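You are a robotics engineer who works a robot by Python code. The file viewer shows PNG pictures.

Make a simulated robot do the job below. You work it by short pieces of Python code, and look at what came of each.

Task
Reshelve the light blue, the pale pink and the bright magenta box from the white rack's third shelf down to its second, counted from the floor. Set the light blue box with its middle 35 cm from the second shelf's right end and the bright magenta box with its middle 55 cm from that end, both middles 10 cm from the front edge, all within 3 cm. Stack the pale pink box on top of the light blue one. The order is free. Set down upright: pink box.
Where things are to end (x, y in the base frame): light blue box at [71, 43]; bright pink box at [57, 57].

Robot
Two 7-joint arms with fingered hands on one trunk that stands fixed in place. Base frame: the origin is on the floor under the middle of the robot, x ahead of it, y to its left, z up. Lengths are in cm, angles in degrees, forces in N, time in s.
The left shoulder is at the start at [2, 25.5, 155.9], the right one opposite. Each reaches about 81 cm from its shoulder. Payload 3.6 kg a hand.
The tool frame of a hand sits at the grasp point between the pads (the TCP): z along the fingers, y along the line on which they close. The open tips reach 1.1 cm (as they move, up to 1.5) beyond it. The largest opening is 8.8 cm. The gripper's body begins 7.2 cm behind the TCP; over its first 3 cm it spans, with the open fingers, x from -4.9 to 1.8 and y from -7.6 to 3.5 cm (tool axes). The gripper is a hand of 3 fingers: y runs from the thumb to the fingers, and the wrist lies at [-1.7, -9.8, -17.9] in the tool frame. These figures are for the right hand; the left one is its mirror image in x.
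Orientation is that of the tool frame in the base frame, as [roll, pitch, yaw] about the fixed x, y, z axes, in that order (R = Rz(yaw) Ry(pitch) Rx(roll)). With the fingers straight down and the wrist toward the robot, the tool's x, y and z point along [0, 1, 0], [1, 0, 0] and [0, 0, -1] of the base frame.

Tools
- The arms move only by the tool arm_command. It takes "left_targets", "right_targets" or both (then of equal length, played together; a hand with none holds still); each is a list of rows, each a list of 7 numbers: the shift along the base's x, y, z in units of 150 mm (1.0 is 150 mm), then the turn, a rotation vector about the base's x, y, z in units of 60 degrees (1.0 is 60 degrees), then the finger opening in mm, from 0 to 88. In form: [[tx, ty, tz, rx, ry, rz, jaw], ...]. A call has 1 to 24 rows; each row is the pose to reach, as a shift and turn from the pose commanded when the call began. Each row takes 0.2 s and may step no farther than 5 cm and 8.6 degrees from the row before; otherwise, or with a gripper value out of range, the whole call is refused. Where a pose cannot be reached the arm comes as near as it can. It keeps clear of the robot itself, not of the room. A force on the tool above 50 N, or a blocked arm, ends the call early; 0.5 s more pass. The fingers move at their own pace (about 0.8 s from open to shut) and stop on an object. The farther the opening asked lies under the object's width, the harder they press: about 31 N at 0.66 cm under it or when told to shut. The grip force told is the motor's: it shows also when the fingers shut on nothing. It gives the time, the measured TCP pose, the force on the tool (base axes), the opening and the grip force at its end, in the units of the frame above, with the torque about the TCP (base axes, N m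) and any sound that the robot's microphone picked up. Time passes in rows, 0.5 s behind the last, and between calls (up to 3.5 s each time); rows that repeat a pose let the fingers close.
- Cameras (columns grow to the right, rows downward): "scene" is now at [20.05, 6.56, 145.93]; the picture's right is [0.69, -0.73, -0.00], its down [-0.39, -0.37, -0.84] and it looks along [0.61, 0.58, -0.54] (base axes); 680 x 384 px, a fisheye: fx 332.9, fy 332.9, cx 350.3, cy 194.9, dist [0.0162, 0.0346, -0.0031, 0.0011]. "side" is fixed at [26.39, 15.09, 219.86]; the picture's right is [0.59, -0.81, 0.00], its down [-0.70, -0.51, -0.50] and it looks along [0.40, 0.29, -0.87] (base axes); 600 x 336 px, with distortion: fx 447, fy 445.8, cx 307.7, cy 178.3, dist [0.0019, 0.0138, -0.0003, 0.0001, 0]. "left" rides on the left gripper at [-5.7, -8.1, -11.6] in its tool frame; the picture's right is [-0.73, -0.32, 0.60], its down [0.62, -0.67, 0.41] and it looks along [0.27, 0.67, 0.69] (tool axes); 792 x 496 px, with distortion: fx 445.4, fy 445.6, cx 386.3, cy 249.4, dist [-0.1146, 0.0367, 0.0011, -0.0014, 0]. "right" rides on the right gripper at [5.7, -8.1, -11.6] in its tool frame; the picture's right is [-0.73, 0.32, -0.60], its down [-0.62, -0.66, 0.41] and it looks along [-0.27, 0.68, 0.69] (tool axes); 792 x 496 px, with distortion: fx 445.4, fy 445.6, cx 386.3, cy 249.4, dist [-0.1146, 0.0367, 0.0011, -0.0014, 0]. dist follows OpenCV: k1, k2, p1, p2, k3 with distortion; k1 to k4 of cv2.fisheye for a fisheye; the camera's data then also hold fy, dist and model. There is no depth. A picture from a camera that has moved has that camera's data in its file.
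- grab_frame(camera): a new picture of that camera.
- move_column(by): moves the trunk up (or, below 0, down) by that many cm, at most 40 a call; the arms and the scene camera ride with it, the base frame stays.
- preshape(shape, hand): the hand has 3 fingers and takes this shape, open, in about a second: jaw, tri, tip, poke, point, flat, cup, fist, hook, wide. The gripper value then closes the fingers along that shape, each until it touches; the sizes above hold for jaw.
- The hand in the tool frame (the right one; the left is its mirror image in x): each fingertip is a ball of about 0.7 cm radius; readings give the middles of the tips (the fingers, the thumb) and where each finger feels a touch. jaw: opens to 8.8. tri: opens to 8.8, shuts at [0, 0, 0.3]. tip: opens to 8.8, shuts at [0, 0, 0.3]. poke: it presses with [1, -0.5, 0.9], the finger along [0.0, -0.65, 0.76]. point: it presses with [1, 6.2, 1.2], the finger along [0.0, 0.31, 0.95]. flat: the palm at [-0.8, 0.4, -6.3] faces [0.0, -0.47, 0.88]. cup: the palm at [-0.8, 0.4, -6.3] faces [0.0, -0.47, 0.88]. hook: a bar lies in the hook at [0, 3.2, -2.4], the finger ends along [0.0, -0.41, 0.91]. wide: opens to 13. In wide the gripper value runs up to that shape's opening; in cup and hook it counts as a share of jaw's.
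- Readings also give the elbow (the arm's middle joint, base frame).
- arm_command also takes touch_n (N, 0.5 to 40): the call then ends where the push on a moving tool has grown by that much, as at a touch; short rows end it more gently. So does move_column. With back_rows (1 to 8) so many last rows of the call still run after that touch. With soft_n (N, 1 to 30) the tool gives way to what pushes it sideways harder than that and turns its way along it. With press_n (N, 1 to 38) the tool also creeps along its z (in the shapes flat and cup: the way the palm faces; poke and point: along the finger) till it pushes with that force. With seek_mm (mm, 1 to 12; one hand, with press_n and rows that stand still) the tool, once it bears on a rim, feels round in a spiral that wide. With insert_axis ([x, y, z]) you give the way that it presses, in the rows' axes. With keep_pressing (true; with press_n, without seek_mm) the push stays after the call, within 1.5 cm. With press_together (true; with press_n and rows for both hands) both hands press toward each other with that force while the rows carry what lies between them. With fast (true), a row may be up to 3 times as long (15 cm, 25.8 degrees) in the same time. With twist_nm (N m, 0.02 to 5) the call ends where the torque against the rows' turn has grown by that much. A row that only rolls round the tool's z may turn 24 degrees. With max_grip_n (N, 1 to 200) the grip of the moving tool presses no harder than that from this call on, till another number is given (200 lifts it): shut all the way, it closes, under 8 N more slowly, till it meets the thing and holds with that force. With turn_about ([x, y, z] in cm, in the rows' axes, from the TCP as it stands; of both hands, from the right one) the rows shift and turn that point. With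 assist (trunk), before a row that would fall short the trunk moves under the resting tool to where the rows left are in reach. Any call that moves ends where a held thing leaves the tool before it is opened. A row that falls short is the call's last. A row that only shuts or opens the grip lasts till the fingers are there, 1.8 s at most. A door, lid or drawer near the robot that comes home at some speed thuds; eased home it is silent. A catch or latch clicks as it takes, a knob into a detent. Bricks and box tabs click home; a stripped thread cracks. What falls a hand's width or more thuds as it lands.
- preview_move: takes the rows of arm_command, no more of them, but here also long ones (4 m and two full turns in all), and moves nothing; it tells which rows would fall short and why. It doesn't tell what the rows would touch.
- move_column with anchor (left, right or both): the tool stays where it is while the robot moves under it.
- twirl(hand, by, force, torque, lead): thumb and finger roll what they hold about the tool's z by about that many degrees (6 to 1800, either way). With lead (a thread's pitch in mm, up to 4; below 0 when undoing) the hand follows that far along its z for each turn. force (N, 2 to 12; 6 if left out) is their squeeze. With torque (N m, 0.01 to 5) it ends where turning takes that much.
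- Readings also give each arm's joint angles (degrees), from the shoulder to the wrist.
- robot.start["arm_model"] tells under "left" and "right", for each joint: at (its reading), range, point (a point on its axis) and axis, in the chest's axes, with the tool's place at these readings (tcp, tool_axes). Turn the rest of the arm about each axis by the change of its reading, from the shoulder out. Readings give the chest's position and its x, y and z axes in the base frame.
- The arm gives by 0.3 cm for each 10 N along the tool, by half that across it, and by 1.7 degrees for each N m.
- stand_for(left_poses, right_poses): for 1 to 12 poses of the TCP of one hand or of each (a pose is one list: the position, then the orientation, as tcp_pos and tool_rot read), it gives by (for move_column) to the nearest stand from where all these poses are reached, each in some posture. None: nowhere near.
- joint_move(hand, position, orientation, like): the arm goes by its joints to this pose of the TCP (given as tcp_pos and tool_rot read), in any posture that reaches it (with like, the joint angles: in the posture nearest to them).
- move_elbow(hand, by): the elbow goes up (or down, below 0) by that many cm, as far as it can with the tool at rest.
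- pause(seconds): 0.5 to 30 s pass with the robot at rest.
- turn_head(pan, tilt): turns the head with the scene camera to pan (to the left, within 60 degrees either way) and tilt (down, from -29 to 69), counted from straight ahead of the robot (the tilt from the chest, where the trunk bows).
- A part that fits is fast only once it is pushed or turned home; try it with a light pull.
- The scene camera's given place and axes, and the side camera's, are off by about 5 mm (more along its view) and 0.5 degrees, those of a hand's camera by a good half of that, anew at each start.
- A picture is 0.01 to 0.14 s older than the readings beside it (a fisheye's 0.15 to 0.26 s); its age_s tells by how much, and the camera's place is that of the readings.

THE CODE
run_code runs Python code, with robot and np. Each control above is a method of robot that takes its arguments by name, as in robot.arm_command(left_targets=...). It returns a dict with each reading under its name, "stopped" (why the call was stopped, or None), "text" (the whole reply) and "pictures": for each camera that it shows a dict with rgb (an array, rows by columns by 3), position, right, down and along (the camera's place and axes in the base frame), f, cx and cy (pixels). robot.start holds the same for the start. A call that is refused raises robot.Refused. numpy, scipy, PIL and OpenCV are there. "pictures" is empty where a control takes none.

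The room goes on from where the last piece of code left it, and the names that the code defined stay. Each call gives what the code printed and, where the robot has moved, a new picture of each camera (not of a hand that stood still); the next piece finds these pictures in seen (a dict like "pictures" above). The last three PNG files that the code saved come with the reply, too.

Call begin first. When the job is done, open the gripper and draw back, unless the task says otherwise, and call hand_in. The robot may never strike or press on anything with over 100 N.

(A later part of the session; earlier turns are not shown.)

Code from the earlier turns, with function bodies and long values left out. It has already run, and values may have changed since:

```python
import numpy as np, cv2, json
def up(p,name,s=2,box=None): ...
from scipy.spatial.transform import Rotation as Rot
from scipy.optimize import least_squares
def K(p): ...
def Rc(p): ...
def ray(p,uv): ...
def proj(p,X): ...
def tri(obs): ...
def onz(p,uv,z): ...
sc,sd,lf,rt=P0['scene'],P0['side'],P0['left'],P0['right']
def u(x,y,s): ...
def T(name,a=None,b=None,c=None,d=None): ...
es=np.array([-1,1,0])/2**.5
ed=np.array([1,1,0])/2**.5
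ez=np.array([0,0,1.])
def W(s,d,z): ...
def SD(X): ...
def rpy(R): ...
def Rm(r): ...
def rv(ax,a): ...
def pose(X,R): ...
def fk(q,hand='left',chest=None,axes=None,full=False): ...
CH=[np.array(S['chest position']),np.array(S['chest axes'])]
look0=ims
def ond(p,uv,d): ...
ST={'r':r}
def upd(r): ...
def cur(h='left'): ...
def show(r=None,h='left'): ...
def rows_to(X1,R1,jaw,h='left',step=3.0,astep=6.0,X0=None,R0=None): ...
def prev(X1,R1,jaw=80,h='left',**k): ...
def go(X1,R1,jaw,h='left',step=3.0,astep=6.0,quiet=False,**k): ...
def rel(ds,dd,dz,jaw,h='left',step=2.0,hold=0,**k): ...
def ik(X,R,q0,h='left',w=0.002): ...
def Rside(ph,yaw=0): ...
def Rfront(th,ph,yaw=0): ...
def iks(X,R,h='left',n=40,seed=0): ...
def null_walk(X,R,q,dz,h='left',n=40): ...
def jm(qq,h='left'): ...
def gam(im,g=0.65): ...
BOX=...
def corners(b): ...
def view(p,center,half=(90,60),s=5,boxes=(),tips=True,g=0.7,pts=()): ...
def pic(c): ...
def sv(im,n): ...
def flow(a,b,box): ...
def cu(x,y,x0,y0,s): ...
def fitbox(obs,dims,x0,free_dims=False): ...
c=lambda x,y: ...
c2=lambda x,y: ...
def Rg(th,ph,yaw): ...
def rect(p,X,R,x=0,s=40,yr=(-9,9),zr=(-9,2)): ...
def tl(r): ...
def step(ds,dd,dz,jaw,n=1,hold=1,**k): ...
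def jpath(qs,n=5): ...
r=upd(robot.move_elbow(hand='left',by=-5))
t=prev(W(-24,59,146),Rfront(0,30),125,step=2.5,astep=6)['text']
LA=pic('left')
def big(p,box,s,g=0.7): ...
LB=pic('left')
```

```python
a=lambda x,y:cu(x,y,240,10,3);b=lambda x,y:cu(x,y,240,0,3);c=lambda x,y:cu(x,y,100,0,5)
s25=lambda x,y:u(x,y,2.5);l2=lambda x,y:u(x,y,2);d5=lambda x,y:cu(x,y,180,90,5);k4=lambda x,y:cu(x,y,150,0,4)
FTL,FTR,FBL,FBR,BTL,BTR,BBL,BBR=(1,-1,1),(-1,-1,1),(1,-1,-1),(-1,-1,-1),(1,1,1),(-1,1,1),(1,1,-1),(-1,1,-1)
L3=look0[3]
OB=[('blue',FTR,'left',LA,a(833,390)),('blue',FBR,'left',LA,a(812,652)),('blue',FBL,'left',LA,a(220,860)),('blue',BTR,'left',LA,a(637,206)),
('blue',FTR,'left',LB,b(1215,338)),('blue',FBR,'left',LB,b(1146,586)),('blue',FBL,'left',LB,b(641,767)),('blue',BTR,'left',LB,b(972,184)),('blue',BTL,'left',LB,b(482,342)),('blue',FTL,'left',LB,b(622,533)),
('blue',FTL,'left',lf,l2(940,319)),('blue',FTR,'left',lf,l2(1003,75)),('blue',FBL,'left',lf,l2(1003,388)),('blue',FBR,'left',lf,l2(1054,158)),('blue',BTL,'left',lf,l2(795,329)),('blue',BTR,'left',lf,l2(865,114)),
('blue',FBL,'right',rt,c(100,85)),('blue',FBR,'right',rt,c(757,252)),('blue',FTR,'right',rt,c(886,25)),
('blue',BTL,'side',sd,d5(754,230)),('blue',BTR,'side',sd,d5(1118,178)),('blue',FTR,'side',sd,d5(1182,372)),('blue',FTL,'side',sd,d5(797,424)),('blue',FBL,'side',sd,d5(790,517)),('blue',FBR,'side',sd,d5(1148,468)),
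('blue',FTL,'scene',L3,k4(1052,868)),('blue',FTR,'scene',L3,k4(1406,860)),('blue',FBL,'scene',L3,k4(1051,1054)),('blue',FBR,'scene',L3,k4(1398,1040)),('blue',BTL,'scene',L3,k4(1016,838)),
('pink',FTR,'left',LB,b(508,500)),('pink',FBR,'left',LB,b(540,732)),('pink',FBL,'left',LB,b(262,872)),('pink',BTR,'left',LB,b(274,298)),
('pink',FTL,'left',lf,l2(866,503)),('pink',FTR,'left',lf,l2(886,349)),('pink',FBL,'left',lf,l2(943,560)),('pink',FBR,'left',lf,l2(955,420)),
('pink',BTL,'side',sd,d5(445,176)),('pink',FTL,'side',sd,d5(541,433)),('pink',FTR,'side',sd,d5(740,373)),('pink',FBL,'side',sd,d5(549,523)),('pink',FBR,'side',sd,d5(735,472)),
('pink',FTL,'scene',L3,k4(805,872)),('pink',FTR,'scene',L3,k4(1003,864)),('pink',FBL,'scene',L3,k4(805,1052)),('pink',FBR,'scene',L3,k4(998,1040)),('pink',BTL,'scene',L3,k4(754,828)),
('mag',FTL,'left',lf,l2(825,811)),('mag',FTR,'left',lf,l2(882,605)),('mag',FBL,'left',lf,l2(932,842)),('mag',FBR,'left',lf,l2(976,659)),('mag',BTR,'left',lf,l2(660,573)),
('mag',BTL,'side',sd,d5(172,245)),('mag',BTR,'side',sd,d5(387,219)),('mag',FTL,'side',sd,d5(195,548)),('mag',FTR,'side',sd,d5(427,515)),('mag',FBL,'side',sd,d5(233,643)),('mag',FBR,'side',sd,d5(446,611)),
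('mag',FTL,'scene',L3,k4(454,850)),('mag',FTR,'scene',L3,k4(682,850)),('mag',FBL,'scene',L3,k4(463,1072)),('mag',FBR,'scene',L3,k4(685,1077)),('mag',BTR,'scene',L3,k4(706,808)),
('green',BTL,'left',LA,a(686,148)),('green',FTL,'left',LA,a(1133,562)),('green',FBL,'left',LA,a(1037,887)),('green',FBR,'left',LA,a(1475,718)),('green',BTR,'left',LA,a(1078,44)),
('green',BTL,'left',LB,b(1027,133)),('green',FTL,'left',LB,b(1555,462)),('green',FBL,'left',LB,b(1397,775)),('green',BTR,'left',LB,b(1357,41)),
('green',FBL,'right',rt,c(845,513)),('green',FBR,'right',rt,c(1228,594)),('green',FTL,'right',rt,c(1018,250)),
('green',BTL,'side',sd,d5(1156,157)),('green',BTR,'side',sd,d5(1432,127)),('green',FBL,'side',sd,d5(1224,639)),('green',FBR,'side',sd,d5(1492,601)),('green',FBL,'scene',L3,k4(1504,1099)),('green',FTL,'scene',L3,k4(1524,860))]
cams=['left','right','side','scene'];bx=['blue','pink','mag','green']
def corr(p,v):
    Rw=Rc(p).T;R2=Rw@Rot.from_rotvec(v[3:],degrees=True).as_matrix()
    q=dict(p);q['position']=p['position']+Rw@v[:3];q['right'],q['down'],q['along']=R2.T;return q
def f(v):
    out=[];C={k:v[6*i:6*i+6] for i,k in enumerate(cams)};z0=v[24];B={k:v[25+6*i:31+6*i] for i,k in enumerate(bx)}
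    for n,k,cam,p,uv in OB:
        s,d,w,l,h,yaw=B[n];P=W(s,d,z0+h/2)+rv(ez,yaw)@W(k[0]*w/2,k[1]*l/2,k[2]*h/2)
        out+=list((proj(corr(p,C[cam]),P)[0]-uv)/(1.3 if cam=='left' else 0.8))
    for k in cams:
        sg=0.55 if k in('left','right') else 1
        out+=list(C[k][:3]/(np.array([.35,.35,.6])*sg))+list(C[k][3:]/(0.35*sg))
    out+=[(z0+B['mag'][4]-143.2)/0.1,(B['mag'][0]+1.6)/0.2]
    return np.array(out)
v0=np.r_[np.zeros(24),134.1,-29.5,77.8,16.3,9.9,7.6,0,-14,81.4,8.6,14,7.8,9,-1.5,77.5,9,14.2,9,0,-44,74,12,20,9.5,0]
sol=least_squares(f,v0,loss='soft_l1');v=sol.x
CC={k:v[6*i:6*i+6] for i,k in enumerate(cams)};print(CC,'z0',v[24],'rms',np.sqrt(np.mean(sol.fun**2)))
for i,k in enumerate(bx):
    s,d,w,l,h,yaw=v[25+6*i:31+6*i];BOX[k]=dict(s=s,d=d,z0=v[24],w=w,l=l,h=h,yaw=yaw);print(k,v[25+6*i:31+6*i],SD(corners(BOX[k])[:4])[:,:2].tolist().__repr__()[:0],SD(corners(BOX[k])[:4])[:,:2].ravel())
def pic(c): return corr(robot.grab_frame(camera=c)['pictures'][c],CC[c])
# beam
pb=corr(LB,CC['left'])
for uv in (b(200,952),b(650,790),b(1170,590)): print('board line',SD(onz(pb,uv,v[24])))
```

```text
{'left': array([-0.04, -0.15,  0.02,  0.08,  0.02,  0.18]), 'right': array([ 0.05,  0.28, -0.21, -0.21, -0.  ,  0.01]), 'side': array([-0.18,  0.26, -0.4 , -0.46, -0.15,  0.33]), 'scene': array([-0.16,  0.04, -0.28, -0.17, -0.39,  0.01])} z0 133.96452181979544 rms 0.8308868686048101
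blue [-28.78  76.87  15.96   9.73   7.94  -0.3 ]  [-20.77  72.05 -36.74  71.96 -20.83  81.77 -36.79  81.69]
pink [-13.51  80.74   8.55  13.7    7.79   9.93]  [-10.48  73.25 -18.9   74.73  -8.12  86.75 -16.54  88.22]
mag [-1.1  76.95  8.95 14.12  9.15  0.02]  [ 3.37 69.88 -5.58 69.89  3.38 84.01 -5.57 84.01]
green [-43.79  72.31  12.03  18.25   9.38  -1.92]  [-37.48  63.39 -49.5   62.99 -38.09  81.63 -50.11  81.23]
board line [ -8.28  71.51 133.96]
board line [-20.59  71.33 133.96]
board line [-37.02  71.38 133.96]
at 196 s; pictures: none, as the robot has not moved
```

```python
Rup=np.c_[es,ez,ed]      # thumb under, fingers on top
Rdn=np.c_[-es,-ez,ed]    # thumb on top, fingers under
print(np.linalg.det(Rup),np.linalg.det(Rdn))
CHs=(CH[0].copy(),CH[1].copy())
def setch(z):
    if z>140: CH[0]=np.array([0.4,0.2,z]);CH[1]=np.eye(3)
    else:
        x=np.interp(z,[107.1,126.6,130.8,146.6],[8.45,2.5,1.9,0.5]);a=np.degrees(np.arcsin(np.interp(z,[107.1,126.6,146.6],[0.2127,0.06,0.007])))
        CH[0]=np.array([x,0.2,z]);CH[1]=rv([0,1,0],a).T
for name,R in (('thumb under',Rup),('thumb on top',Rdn)):
  for X,cz in ((W(-28,68.7,138),154.7),(W(-28,68.7,138),141),(W(-24,56,141),141),(W(-20,68.7,89.6),107.1),(W(-20,56,92),107.1)):
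    setch(cz);print(name,SD(X),cz)
    sols=[(q,e) for q,e in iks(X,R,n=24) if q[1]<80 and abs(q[2])<70]
    for q,e in sols[:6]: print('    ',q.round(0),e)
CH[0],CH[1]=CHs
```

```text
0.9999999999999999 0.9999999999999999
thumb under [-28.   68.7 138. ] 154.7
     [ 48.  -8.   0.  31.  37.  68. -57.] [ -4.25  33.95 136.33]
     [ 49.  -3. -20.  31.  58.  72. -61.] [ -3.2   35.5  136.45]
     [  48.  -11.   12.   31. -156.  -66.  126.] [ -4.97  33.14 136.53]
     [  48.  -11.   12.   31. -156.  -66.  126.] [ -4.97  33.14 136.53]
     [ 48. -12.  14.  31.  22.  66. -53.] [ -5.09  33.03 136.59]
     [ 54.   4. -51.  31.  90.  81. -63.] [ -2.25  37.92 137.77]
thumb under [-28.   68.7 138. ] 141
     [  46.   -7.   -5.   61. -125.  -50.   97.] [ -3.74  33.83 121.97]
     [  46.  -11.    3.   61. -135.  -46.  101.] [ -4.89  32.33 122.17]
     [ 47. -13.   6.  61.  40.  45. -77.] [ -5.45  31.66 122.35]
     [ 49.   2. -21.  61.  74.  59. -88.] [ -1.35  37.35 122.56]
     [  47.  -17.   12.   61. -149.  -43.  107.] [ -6.36  30.58 122.78]
     [  50.    5.  -27.   61. -100.  -62.   91.] [ -0.69  38.43 123.02]
thumb under [-24.  56. 141.] 141
     [  30.   -9.  -17.   97.   70.   51. -112.] [ -0.12  27.7  115.86]
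     [  28.  -14.  -13.   97. -115.  -46.   71.] [ -1.15  25.61 115.96]
     [  27.  -21.   -6.   97. -126.  -39.   76.] [ -2.77  22.56 116.6 ]
     [  27.  -21.   -6.   97.   54.   39. -104.] [ -2.77  22.57 116.61]
     [  27.  -21.   -6.   97.   54.   39. -104.] [ -2.77  22.57 116.61]
     [  40.   11.  -40.   97.   93.   75. -116.] [  3.91  37.78 119.01]
thumb under [-20.   68.7  89.6] 107.1
     [  25.   -1.   -4.   88. -129.  -51.  108.] [ 3.41 31.89 77.16]
     [  25.   -0.   -4.   88. -128.  -51.  107.] [ 3.49 31.98 77.16]
     [ 25.  -8.   4.  88.  39.  45. -65.] [ 0.97 29.38 77.41]
     [ 26.  -9.   5.  88.  37.  45. -64.] [ 0.57 29.02 77.49]
     [  26.  -10.    6.   88. -145.  -44.  117.] [ 0.27 28.75 77.56]
     [ 28. -21.  20.  88.  10.  39. -45.] [-4.08 25.63 79.29]
thumb under [-20.  56.  92.] 107.1
     [  14.    1.  -22.  107. -121.  -61.   87.] [ 7.77 27.41 75.75]
     [ 13.  -3. -19. 107.  54.  58. -90.] [ 6.85 25.39 75.77]
     [  10.  -12.  -12.  107. -136.  -51.   98.] [ 4.74 21.65 76.32]
     [  9. -17.  -7. 107.  35.  46. -76.] [ 3.04 19.28 77.07]
     [   9.  -18.   -7.  107. -146.  -46.  105.] [ 2.86 19.05 77.17]
     [  9. -19.  -6. 107.  32.  45. -73.] [ 2.51 18.63 77.35]
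thumb on top [-28.   68.7 138. ] 154.7
     [  58.  -21.   20.   53.  -65.  -68. -136.] [ -9.49  30.99 141.63]
     [  58.  -21.   20.   53.  -65.  -68. -136.] [ -9.49  30.99 141.63]
     [ 58. -21.  20.  53. 115.  68.  44.] [ -9.49  31.   141.64]
     [ 58. -21.  20.  53. 115.  68.  44.] [ -9.49  31.   141.64]
     [  63.    5.  -39.   53.  -12.  -86. -113.] [ -3.12  40.57 142.48]
     [  67.   10.  -52.   53.    0.  -86. -106.] [ -2.2   42.35 144.36]
thumb on top [-28.   68.7 138. ] 141
     [  72.  -21.   20.   54.  -63.  -79. -144.] [-11.21  32.69 134.8 ]
     [  72.  -21.   20.   54.  -63.  -79. -144.] [-11.21  32.69 134.81]
     [ 72. -21.  20.  54. 117.  79.  36.] [-11.21  32.69 134.81]
     [ 72. -21.  20.  54. 117.  79.  36.] [-11.21  32.69 134.81]
     [  76.    5.  -38.   54.   -7.  -96. -121.] [ -4.68  42.02 136.11]
     [  80.    9.  -49.   54.    5.  -96. -115.] [ -3.61  43.27 137.69]
thumb on top [-24.  56. 141.] 141
     [  57.  -21.   -8.   88.  -55. -107. -151.] [-10.03  29.69 127.93]
     [ 57. -21.  -8.  88. 125. 107.  29.] [-10.03  29.69 127.94]
     [ 57. -21.  -8.  88. 125. 107.  29.] [-10.03  29.69 127.94]
     [  59.  -14.  -15.   88.  -46. -113. -146.] [ -8.7   32.68 127.97]
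     [  59.  -14.  -15.   88.  -46. -113. -146.] [ -8.7   32.68 127.97]
thumb on top [-20.   68.7  89.6] 107.1
     [ 46.  10. -18. 103. 154. 101.  47.] [ 0.3  42.11 82.68]
     [  44.  -21.   10.  103.  -52.  -80. -159.] [-9.28 30.16 83.34]
     [  44.  -21.   10.  103.  -52.  -80. -159.] [-9.28 30.16 83.34]
     [ 44. -21.  10. 103. 128.  80.  21.] [-9.28 30.16 83.34]
     [ 44. -21.  10. 103. 128.  80.  21.] [-9.28 30.16 83.34]
     [  52.   23.  -32.  103.  -12. -106. -118.] [ 3.69 47.33 85.87]
thumb on top [-20.  56.  92.] 107.1
     [  38.   -5.  -24.  119.  -47. -113. -142.] [-3.09 33.56 80.06]
     [  38.   -5.  -24.  119.  -47. -113. -142.] [-3.09 33.56 80.06]
     [ 38.  -5. -24. 119. 133. 113.  38.] [-3.1  33.56 80.06]
     [  32.  -21.  -14.  119.  -60.  -98. -153.] [-6.35 25.61 80.64]
     [  32.  -21.  -14.  119.  -60.  -98. -153.] [-6.35 25.61 80.64]
     [ 32. -21. -14. 119. 120.  98.  27.] [-6.35 25.62 80.65]
at 196 s; pictures: none, as the robot has not moved
```

```python
Rt=Rfront(0,30)
go(W(-27.5,62,145),Rt,130,step=2.5)
go(W(-28.5,76.5,144.3),Rt,130,step=1.5,touch_n=3)
upd(robot.turn_head(pan=30,tilt=8))
ps,pd,pl=pic('scene'),pic('side'),pic('left')
sv(view(pd,W(-27,75,142),(90,60),8,[BOX['blue']]),'a.png')
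sv(view(pl,W(-30,76,140),(300,220),2,[BOX['blue']]),'b.png')
```

```text
t 198.0 stop None | tcp sdz [-27.54  61.88 144.89] y [-0.  1.  0.] z [-0.5  -0.   -0.87] F sdz [-0.78 -0.64  0.2 ] T [ 0.    0.   -0.03] w 12.98 g 0.1
   q [57.0, 17.0, -20.9, 89.6, 12.0, -96.9, 70.6] elbow [  3.7   44.12 140.63] chest [0.46, 0.1, 154.66] tips [[-0.93, 7.16, -1.06], [1.07, 7.18, -1.06], [-0.08, -7.24, -1.23]]
   > left joints allow a turn about the tool's z of: [140.0, -40.0]
t 204.9 stop None | tcp sdz [-28.6   76.57 144.48] y [0. 1. 0.] z [-0.5   0.   -0.86] F sdz [-0.14  0.57 -0.1 ] T [0.02 0.01 0.01] w 12.98 g 0.1
   q [75.9, 15.6, -18.5, 40.7, 15.1, -68.3, 54.9] elbow [  0.76  45.98 149.84] chest [0.46, 0.15, 154.66] tips [[-0.93, 7.16, -1.06], [1.07, 7.18, -1.06], [-0.08, -7.24, -1.23]]
   > left joints allow a turn about the tool's z of: [60.0, -10.0]
crop 276 97 8
crop 146 56 2
at 206 s; pictures: scene, left, side, a.png, b.png
```

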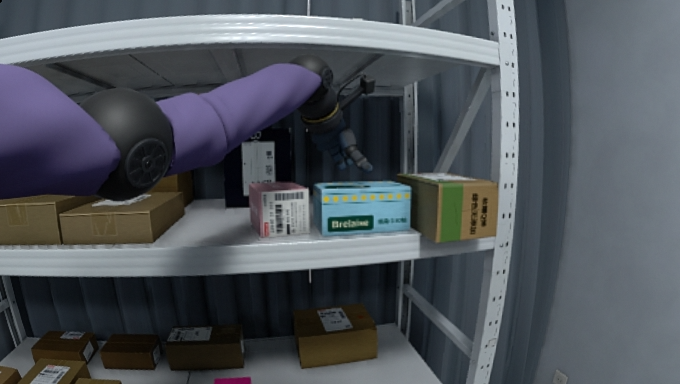

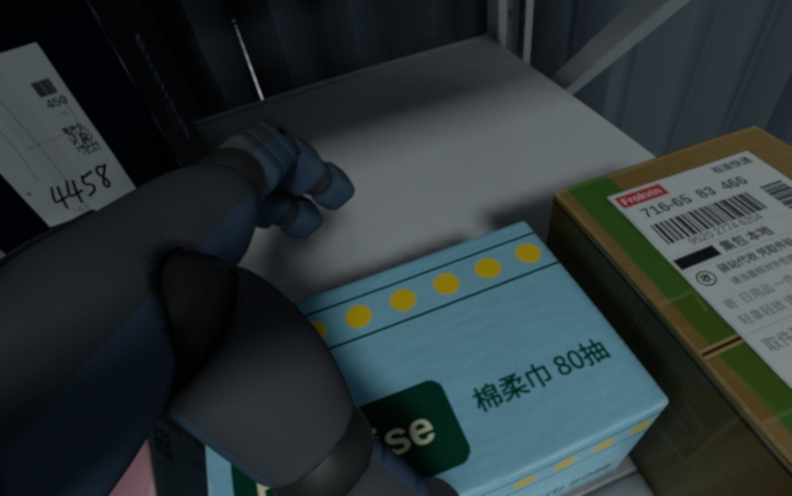

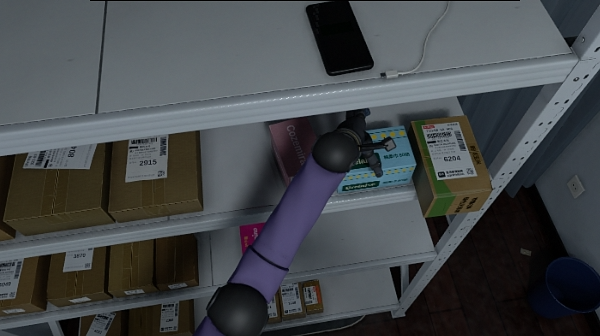

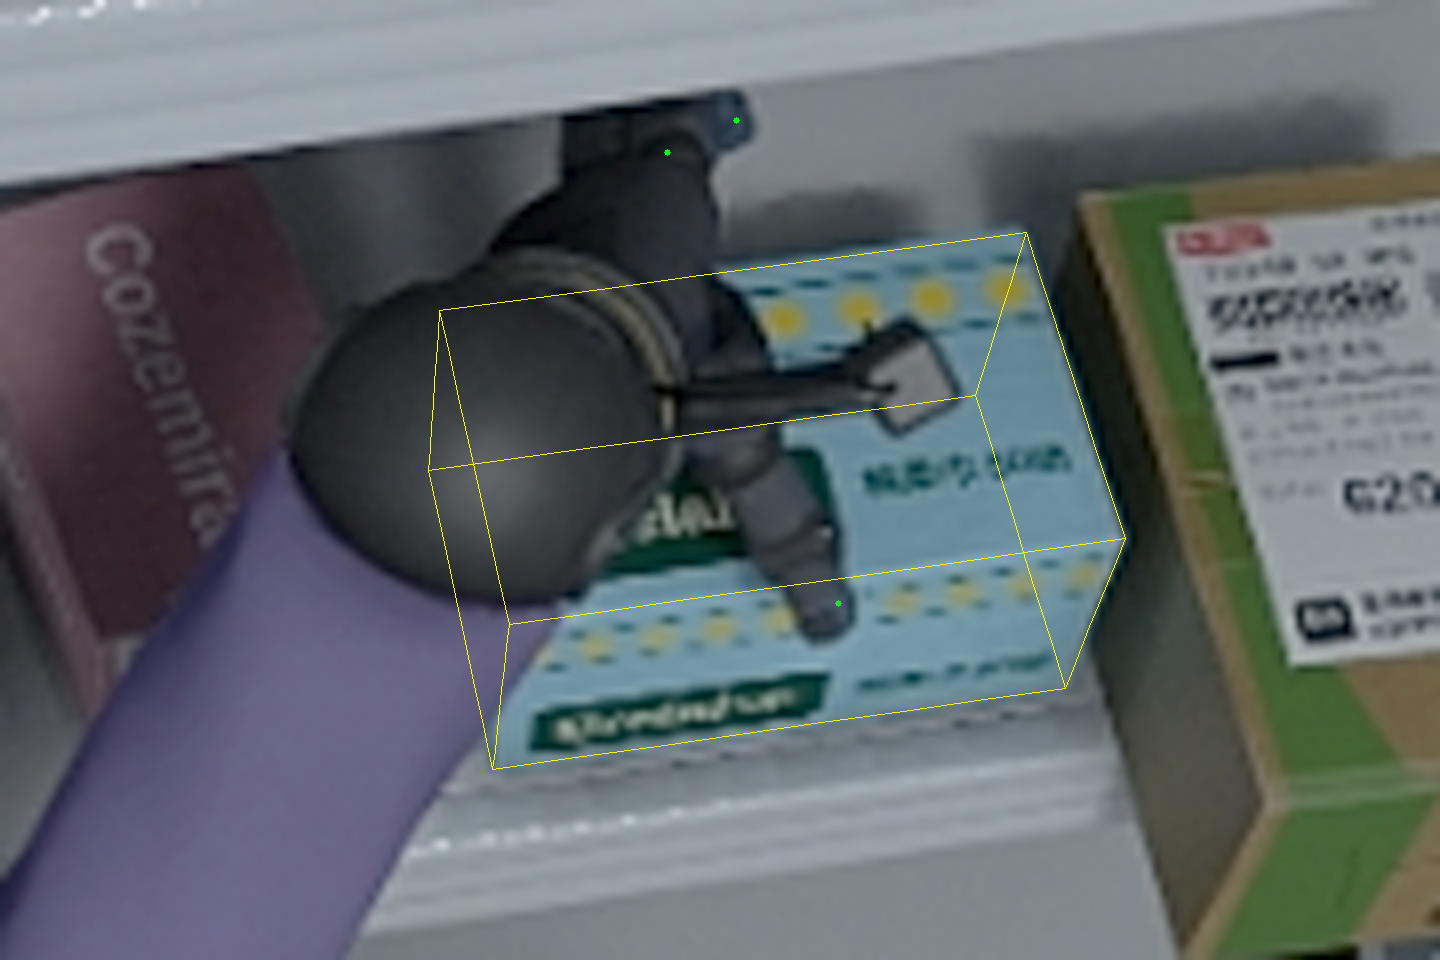

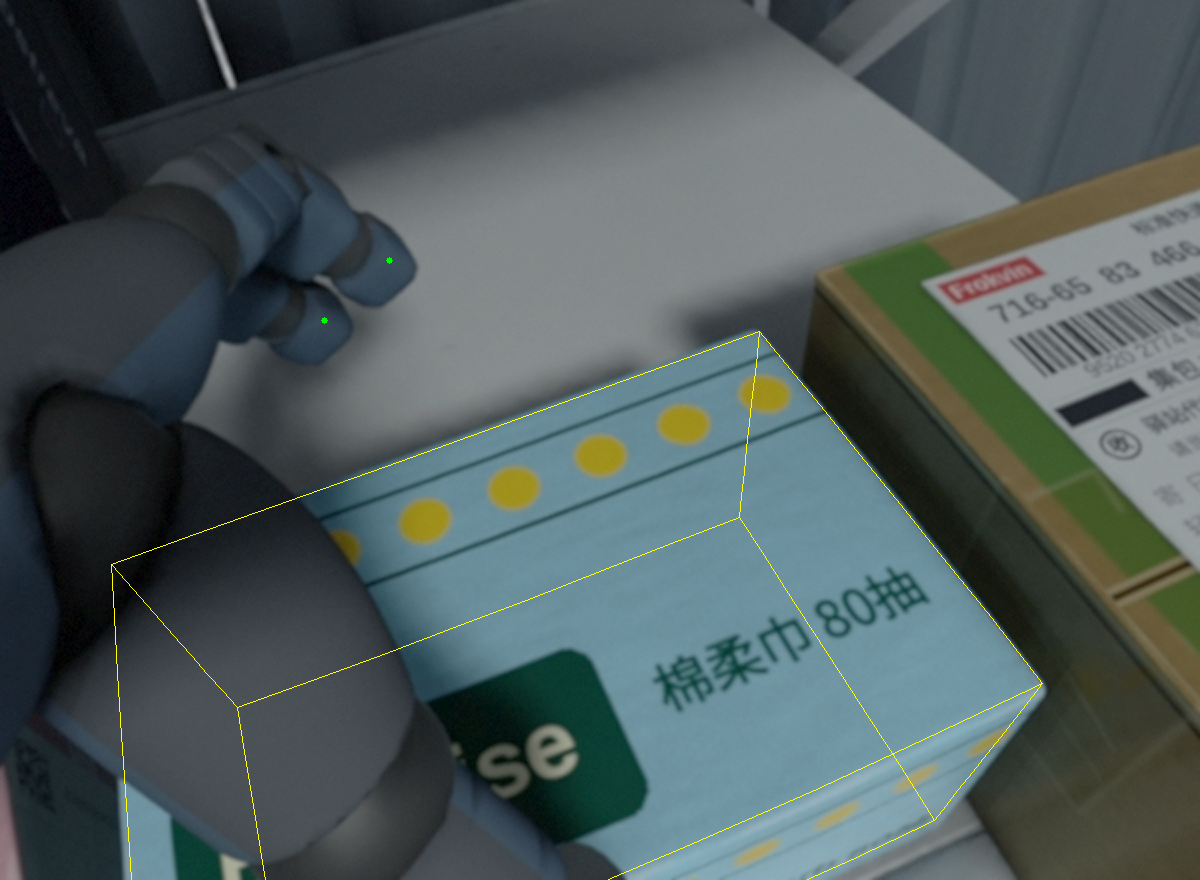

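```python
r=go(W(-28.6,76.5,140.6),Rt,130,step=0.7,touch_n=2.5)
if r['stopped'] is None or r['left_tcp_pos'][2]<141.1:
    step(0,0,0,106,1,1)
    r=step(0,0,0,60,1,3,max_grip_n=14);show(r)
    X,R=cur()
    for t in r.get('left_touch',[]):
        if t is not None: print(SD(X+R@np.array(t)))
```

```text
t 207.9 stop None | tcp sdz [-28.38  76.35 140.44] y [0. 1. 0.] z [-0.5   0.   -0.86] F sdz [ 0.71 -0.85  0.5 ] T [ 0.03  0.   -0.03] w 12.98 g 0.1
   q [70.6, 15.9, -18.1, 43.5, 14.6, -65.7, 56.1] elbow [  1.18  45.95 147.5 ] chest [0.46, 0.15, 154.66] tips [[-0.93, 7.16, -1.06], [1.07, 7.18, -1.06], [-0.08, -7.24, -1.23]]
   > left joints allow a turn about the tool's z of: [50.0, -20.0]
   touch [[-0.88, 5.39, -0.92], [1.01, 5.39, -2.11], [0.3, -4.55, -1.9]] tips [[-0.96, 5.97, -0.36], [0.96, 6.09, -0.39], [-0.2, -5.83, -0.38]] w 11.4 g 18.0 F [-0.15  0.56  1.53] z 140.71 None
   touch [[-0.85, 5.15, -0.61], [1.02, 5.09, -1.83], [0.19, -4.87, -1.67]] tips [[-0.92, 5.65, -0.09], [1.0, 5.73, -0.09], [0.01, -5.69, -0.22]] w 10.49 g 14.1 F [0.06 2.7  4.28] z 140.82 None
t 210.2 stop None | tcp sdz [-28.31  76.62 140.82] y [0.   1.   0.01] z [-0.51  0.01 -0.86] F sdz [0.78 2.76 5.6 ] T [-0.07  0.06  0.  ] w 10.49 g 14.1
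   q [70.9, 16.0, -18.1, 43.5, 14.5, -65.7, 56.0] elbow [  0.91  45.79 147.55] chest [0.45, 0.19, 154.68] tips [[-0.92, 5.65, -0.09], [1.0, 5.73, -0.09], [0.01, -5.69, -0.22]]
   > left_touch: [[-0.85, 5.15, -0.61], [1.02, 5.09, -1.83], [0.19, -4.87, -1.67]]
   > left joints allow a turn about the tool's z of: [50.0, -20.0]
[-28.72  81.76 141.82]
[-26.49  81.69 141.93]
[-27.31  71.73 142.12]
at 210 s; pictures: scene, left, side
```

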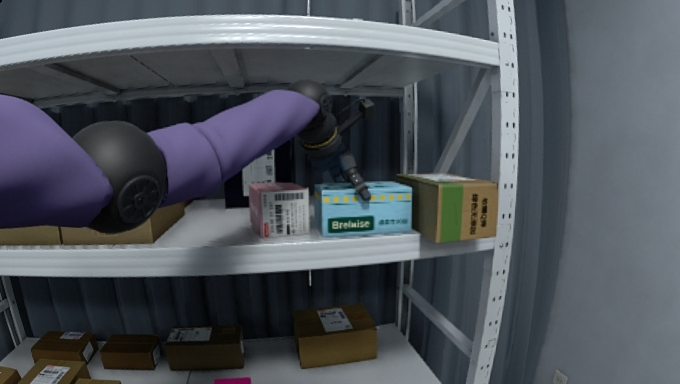

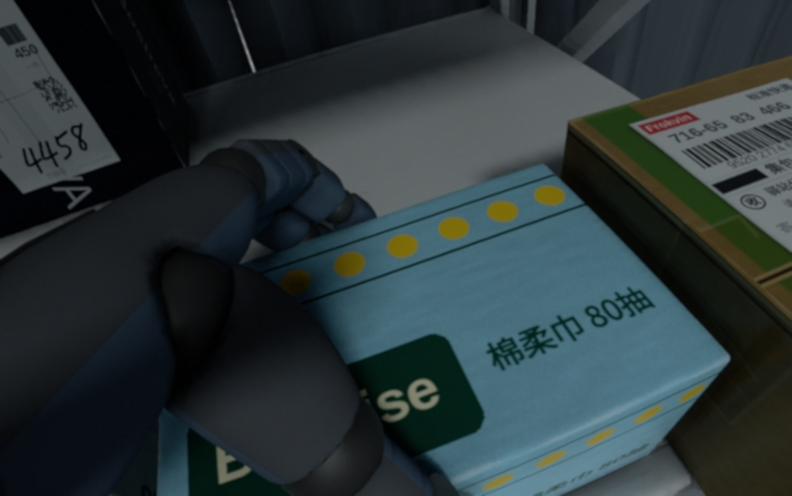

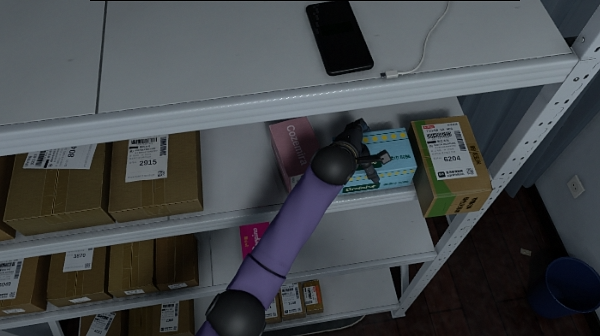

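```python
pS=corr(L3,CC['scene']);pb=corr(LB,CC['left']);pa=corr(LA,CC['left']);prr=corr(rt,CC['right'])
zb=[ond(pS,k4(x,y),70.1)[2] for x,y in ((800,1190),(1200,1177))];print('beam bottom z',zb)
zb=np.mean(zb)
print([SD(onz(pb,uv,zb))[:2] for uv in (b(700,912),b(968,821),b(1280,692))])
print([SD(onz(pa,uv,zb))[:2] for uv in (a(500,950),a(815,832))])
print([SD(onz(prr,uv,zb))[:2] for uv in (c(10,300),c(400,372),c(745,443))])
step(0,0,0.35,60,1,2)
```

```text
beam bottom z [np.float64(128.9130871561931), np.float64(128.85034478455105)]
[array([-21.57,  70.52]), array([-30.1,  70. ]), array([-41.62,  70.02])]
[array([-26.8 ,  70.09]), array([-36.14,  69.98])]
[array([-19.64,  70.04]), array([-28.64,  70.13]), array([-38.16,  70.04])]
   touch [[-1.02, 4.98, -0.53], [1.03, 5.17, -1.75], [0.21, -5.02, -1.44]] tips [[-0.97, 5.59, -0.06], [0.98, 5.63, -0.08], [0.01, -5.69, -0.22]] w 10.37 g 13.7 F [0.4  1.44 2.26] z 140.88 None
at 211 s; pictures: scene, side
```

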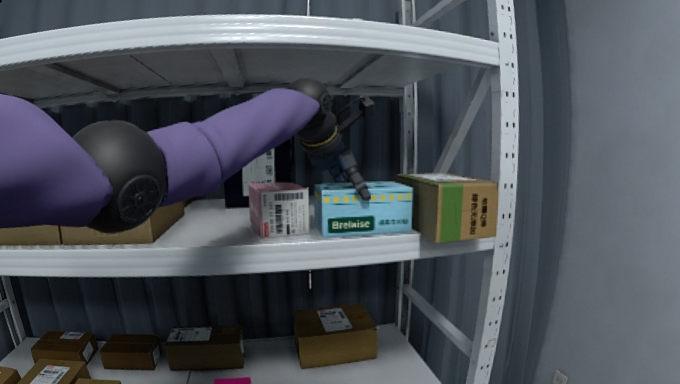

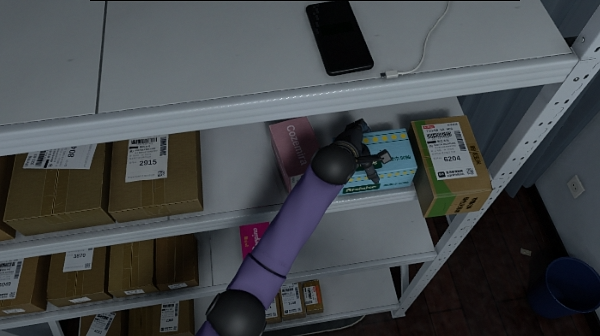

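```python
step(0,0,0.25,60,1,2)
step(0.9,0,0,60,3,2)
step(0,-2.4,0,60,5,2)
ps,pd,pl=pic('scene'),pic('side'),pic('left')
X,R=cur();r=ST['r'];print(SD(X),[SD(X+R@np.array(t)) for t in r['left_touch'] if t is not None])
sv(view(pd,W(-27,75,142),(90,60),8,[BOX['green'],BOX['pink']]),'a.png')
```

```text
touch [[-0.91, 5.08, -0.39], [1.01, 5.04, -1.73], [-0.08, -5.07, -1.39]] tips [[-0.97, 5.59, -0.06], [0.98, 5.63, -0.08], [0.01, -5.69, -0.22]] w 10.33 g 13.9 F [ 0.49  0.25 -0.67] z 140.91 None
   touch [[-1.0, 5.05, -0.4], [1.01, 4.97, -1.6], [-0.12, -4.99, -1.31]] tips [[-1.0, 5.64, -0.01], [1.1, 5.66, 0.0], [-0.1, -5.81, -0.24]] w 10.19 g 13.6 F [-0.17  0.   -2.25] z 141.06 None
   touch [[-0.95, 5.04, -0.31], [0.9, 4.99, -1.58], [-0.04, -5.01, -1.27]] tips [[-1.06, 5.53, 0.0], [0.97, 5.49, 0.02], [-0.1, -5.81, -0.24]] w 10.12 g 13.9 F [ 0.24  0.07 -2.2 ] z 141.14 None
[-27.53  74.08 141.14] [array([-28.18,  79.12, 141.89]), array([-25.95,  79.07, 142.05]), array([-26.93,  69.07, 142.26])]
crop 276 97 8
at 216 s; pictures: scene, left, side, a.png
```

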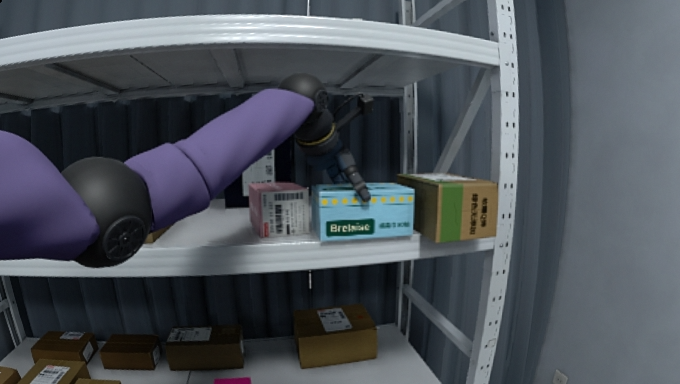

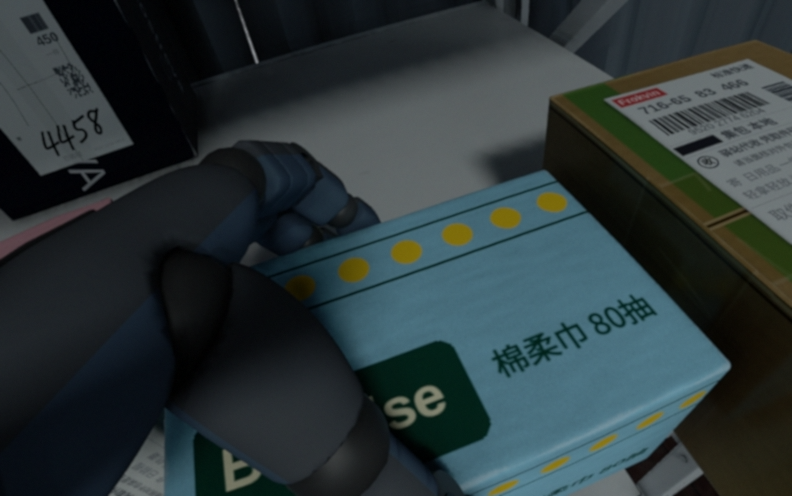

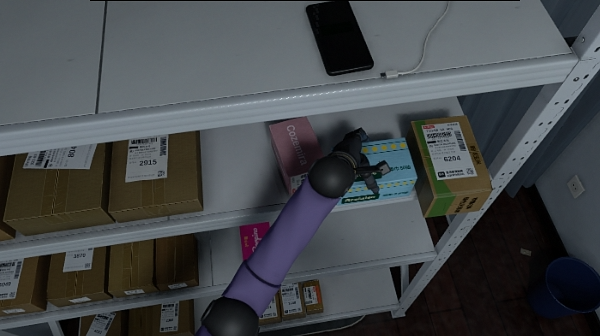

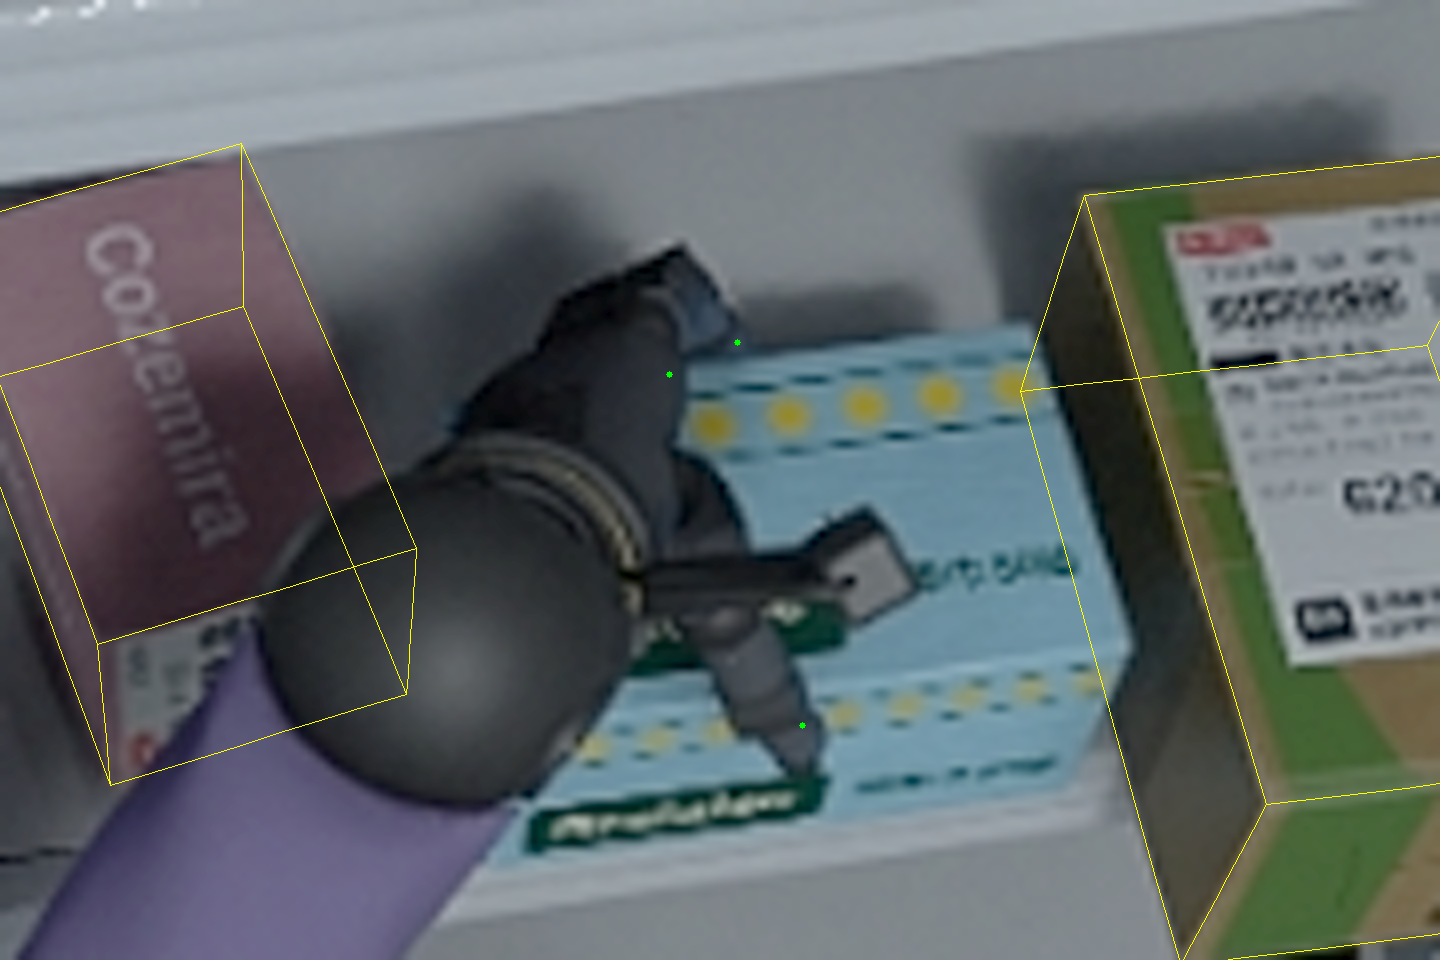

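```python
step(0,-2.1,0,60,5,2)
X,R=cur();r=ST['r'];print(SD(X),[SD(X+R@np.array(t)) for t in r['left_touch'] if t is not None])
step(0,0,-0.45,60,2,2)
X,R=cur();r=ST['r'];print(SD(X),[SD(X+R@np.array(t)) for t in r['left_touch'] if t is not None])
pl0=pic('left');MB=[(480,290,660,385),(380,200,570,275)]
step(0,0,0,60,1,4,max_grip_n=5)
pl=pic('left');print([flow(pl0,pl,b) for b in MB])
step(0,0,0,108,1,3)
pl=pic('left');print([flow(pl0,pl,b) for b in MB])
```

```text
touch [[-0.89, 4.97, -0.42], [1.06, 5.09, -1.62], [-0.16, -5.02, -1.15]] tips [[-0.98, 5.55, 0.03], [1.01, 5.58, 0.01], [-0.05, -5.63, -0.22]] w 9.98 g 14.1 F [ 0.04 -0.42 -2.15] z 141.15 None
[-27.51  71.78 141.15] [array([-28.06,  76.75, 141.96]), array([-25.77,  76.87, 142.02]), array([-27.08,  66.76, 142.22])]
   touch [[-0.88, 5.04, -0.4], [0.99, 5.06, -1.64], [-0.15, -5.0, -1.28]] tips [[-0.98, 5.55, 0.03], [1.01, 5.58, 0.01], [-0.05, -5.63, -0.22]] w 10.0 g 13.8 F [-0.21  0.54  3.24] z 140.96 None
[-27.62  71.86 140.96] [array([-28.18,  76.89, 141.79]), array([-25.94,  76.91, 141.92]), array([-27.1 ,  66.85, 142.1 ])]
   touch [[-0.83, 5.04, -0.51], [1.05, 4.98, -1.73], [-0.09, -4.95, -1.28]] tips [[-1.0, 5.72, -0.01], [0.98, 5.72, 0.0], [-0.07, -5.75, -0.24]] w 10.09 g 4.6 F [-0.18 -0.15  3.22] z 140.93 None
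[(0, 0, 1.0), (-1, 0, 1.0)]
   touch None tips [[-1.01, 6.01, -0.14], [1.02, 6.0, -0.14], [-0.09, -6.09, -0.38]] w 10.72 g 0.0 F [ 0.02 -0.35 -0.01] z 141.0 None
[(0, 2, 0.99), (1, 1, 0.99)]
at 222 s; pictures: scene, left, side
```

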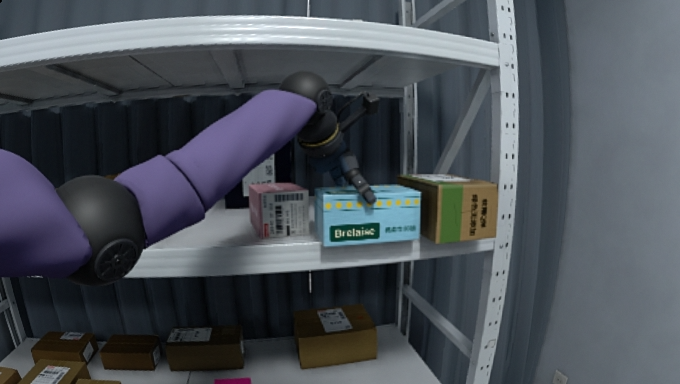

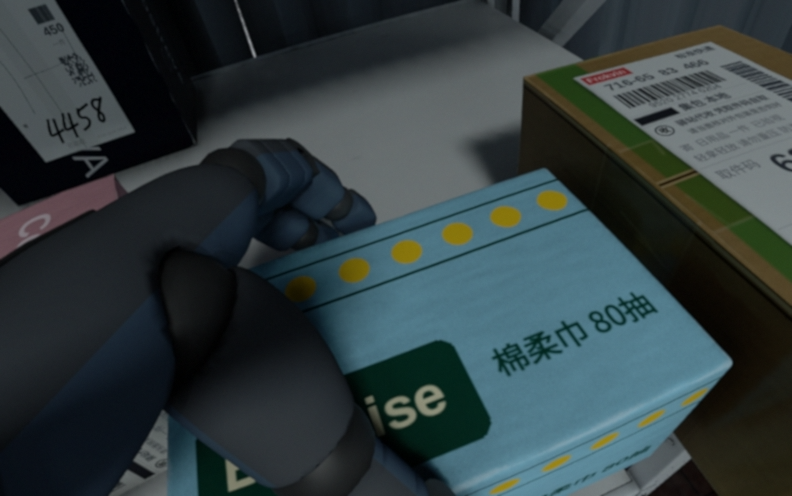

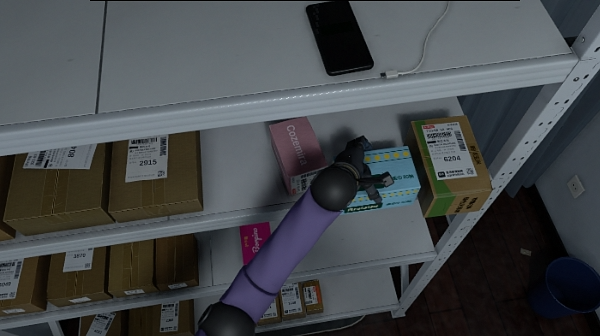

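```python
step(0,0,0,128,1,1,max_grip_n=25)
rel(0,0,4.2,128,step=1.0)
go(W(-25,57,146),Rt,110,step=2)
Xr,Rr=cur('right')
t=prev(Xr+[0,-22,0],Rr,88,'right')['text']
if 'every row is in reach' in t: go(Xr+[0,-22,0],Rr,88,'right')
```

```text
touch None tips [[-0.99, 7.13, -1.0], [0.99, 7.09, -1.03], [-0.01, -7.09, -1.15]] w 12.78 g 0.1 F [ 0.18  0.21 -0.22] z 141.0 None
t 224.4 stop None | tcp sdz [-27.61  71.74 144.77] y [0. 1. 0.] z [-0.5   0.   -0.86] F sdz [0.07 0.21 0.5 ] T [ 0.02 -0.01  0.02] w 12.79 g 0.1
   q [65.9, 18.2, -18.6, 64.2, 14.8, -80.6, 61.3] elbow [  2.56  46.09 145.21] chest [0.55, 0.18, 154.86] tips [[-0.99, 7.13, -1.0], [0.99, 7.09, -1.03], [-0.01, -7.09, -1.15]]
   > left joints allow a turn about the tool's z of: [90.0, -40.0]
t 227.0 stop None | tcp sdz [-24.92  57.26 146.12] y [ 0.  1. -0.] z [-0.5  -0.   -0.87] F sdz [ 0.64 -0.21  0.9 ] T [ 0.06  0.02 -0.01] w 11.06 g 0.0
   q [53.5, 17.5, -20.5, 103.0, 11.7, -106.9, 73.5] elbow [  4.    43.54 139.06] chest [0.51, 0.16, 154.92] tips [[-1.02, 6.2, -0.25], [1.07, 6.19, -0.3], [-0.06, -6.17, -0.65]]
   > left joints allow a turn about the tool's z of: [230.0, -90.0]
8 every row is in reach
right fingertips at the last pose, as now bent (base frame): [[39.6, -16.1, 161.7], [39.6, -18.1, 161.7], [29.4, -17.1, 161.9]]
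t 229.1 stop None | tcp sdz [-36.83  12.37 161.96] y [-0.71  0.71 -0.01] z [ 0.01 -0.   -1.  ] F sdz [ 0.07 -0.64 -0.6 ] T [ 0.   -0.03 -0.02] w 8.78 g 0.1
   q [127.2, 45.5, -77.2, 121.8, -82.8, 100.7, -103.0] elbow [-47.07 -17.71 169.79] chest [0.49, -0.23, 154.84] tips [[0.95, 5.13, 0.29], [-1.04, 5.15, 0.27], [-0.02, -5.18, 0.16]]
   > right joints allow a turn about the tool's z of: [130.0, -60.0]
at 229 s; pictures: scene, right, left, side
```

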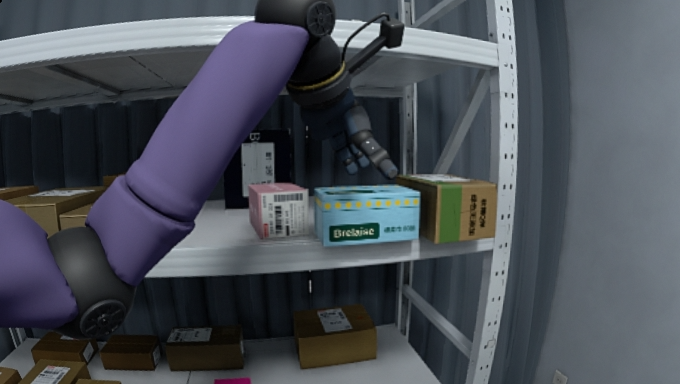

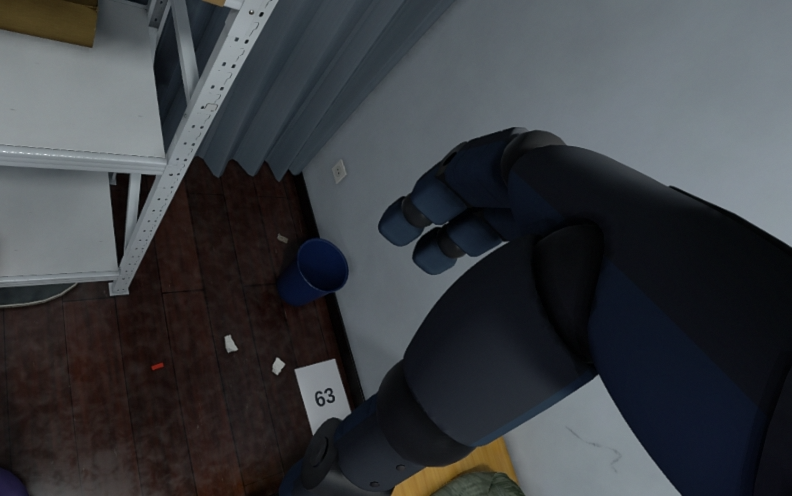

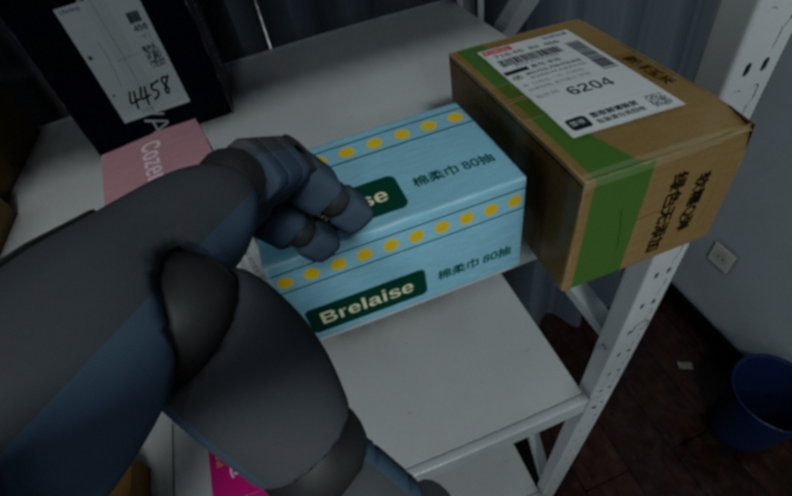

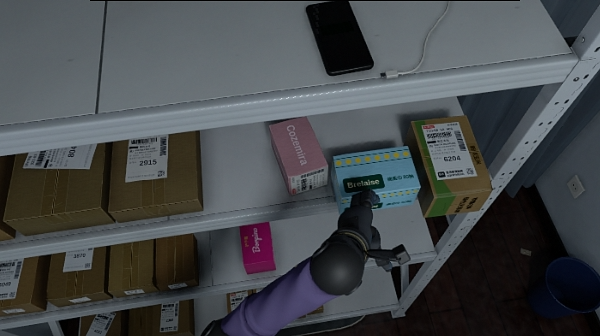

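```python
from scipy.spatial.transform import Slerp
def simpath(way,q,n=6):
    for (X0,R0),(X1,R1) in zip(way[:-1],way[1:]):
        sl=Slerp([0,1],Rot.from_matrix([R0,R1]))
        for t in np.linspace(0,1,2*n+1)[1:]:
            X=X0+(X1-X0)*t;R=sl(t).as_matrix();q,e=ik(X,R,q)
            if round(t*2*n)%2==0:
                _,_,p,_=fk(q,full=True);print(q.round(0),round(e,2),'tcp',SD(X),'wr',SD(p[5]),'elb',SD(p[3]))
        print()
    return q
q=np.array(ST['r']['left_joint angles'])
CHs=(CH[0].copy(),CH[1].copy());setch(142.9)
X,R=cur()
q=simpath([(X,R),(X,R)],q,1)
q1=simpath([(X-[0,0,12],R),(W(-26,58,139),Rup),(W(-27.7,68.6,137.6),Rup)],np.array(ST['r']['left_joint angles']))
CH[0],CH[1]=CHs
prev(W(-26,58,151),Rup,100,astep=6)
```

```text
[  76.   22.  -29.   93.   26. -113.   79.] 0.0 tcp [-25.    57.08 146.24] wr [-14.7   47.32 160.98] elb [  3.17  47.44 138.22]

[  54.   19.  -31.  105.   -1. -105.   75.] 0.0 tcp [-25.16  57.24 135.03] wr [-16.6   43.35 147.38] elb [  4.49  43.95 127.56]
[  55.   20.  -41.  106.  -14. -104.   75.] 0.0 tcp [-25.33  57.39 135.83] wr [-18.54  40.25 144.7 ] elb [  4.67  44.25 127.89]
[  57.   21.  -51.  104.  -28. -103.   76.] 0.0 tcp [-25.5   57.54 136.62] wr [-20.41  38.27 141.22] elb [  4.71  44.49 128.25]
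[  58.   22.  -60.  100.  -41. -102.   77.] 0.0 tcp [-25.67  57.69 137.41] wr [-22.06  37.56 137.23] elb [  4.64  44.68 128.64]
[  60.   22.  -68.   94.  -53. -101.   78.] 0.0 tcp [-25.83  57.85 138.21] wr [-23.4   38.18 133.11] elb [  4.48  44.85 129.08]
[  62.   22.  -75.   86.  -64. -101.   80.] 0.0 tcp [-26.  58. 139.] wr [-24.33  40.11 129.21] elb [  4.19  45.   129.62]

[ 62.  23. -74.  83. -63. -99.  82.] 0.0 tcp [-26.28  59.77 138.77] wr [-24.61  41.88 128.98] elb [  4.14  45.09 129.84]
[ 63.  22. -74.  79. -63. -97.  85.] 0.0 tcp [-26.57  61.53 138.53] wr [-24.9   43.65 128.75] elb [  3.98  45.13 130.07]
[ 63.  22. -74.  75. -62. -94.  88.] 0.0 tcp [-26.85  63.3  138.3 ] wr [-25.18  45.41 128.51] elb [  3.71  45.12 130.32]
[ 64.  21. -73.  70. -62. -92.  91.] 0.0 tcp [-27.13  65.07 138.07] wr [-25.46  47.18 128.28] elb [  3.31  45.05 130.59]
[ 65.  20. -73.  65. -62. -90.  94.] 0.0 tcp [-27.42  66.83 137.83] wr [-25.75  48.95 128.05] elb [  2.77  44.92 130.9 ]
[ 65.  19. -73.  60. -61. -87.  98.] 0.0 tcp [-27.7  68.6 137.6] wr [-26.03  50.71 127.81] elb [  2.07  44.69 131.26]

16 every row is in reach
left fingertips at the last pose, as now bent (base frame): [[59.9, 21.8, 157.0], [58.5, 23.2, 157.0], [59.1, 22.4, 144.6]]
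at 229 s; pictures: scene, side
```

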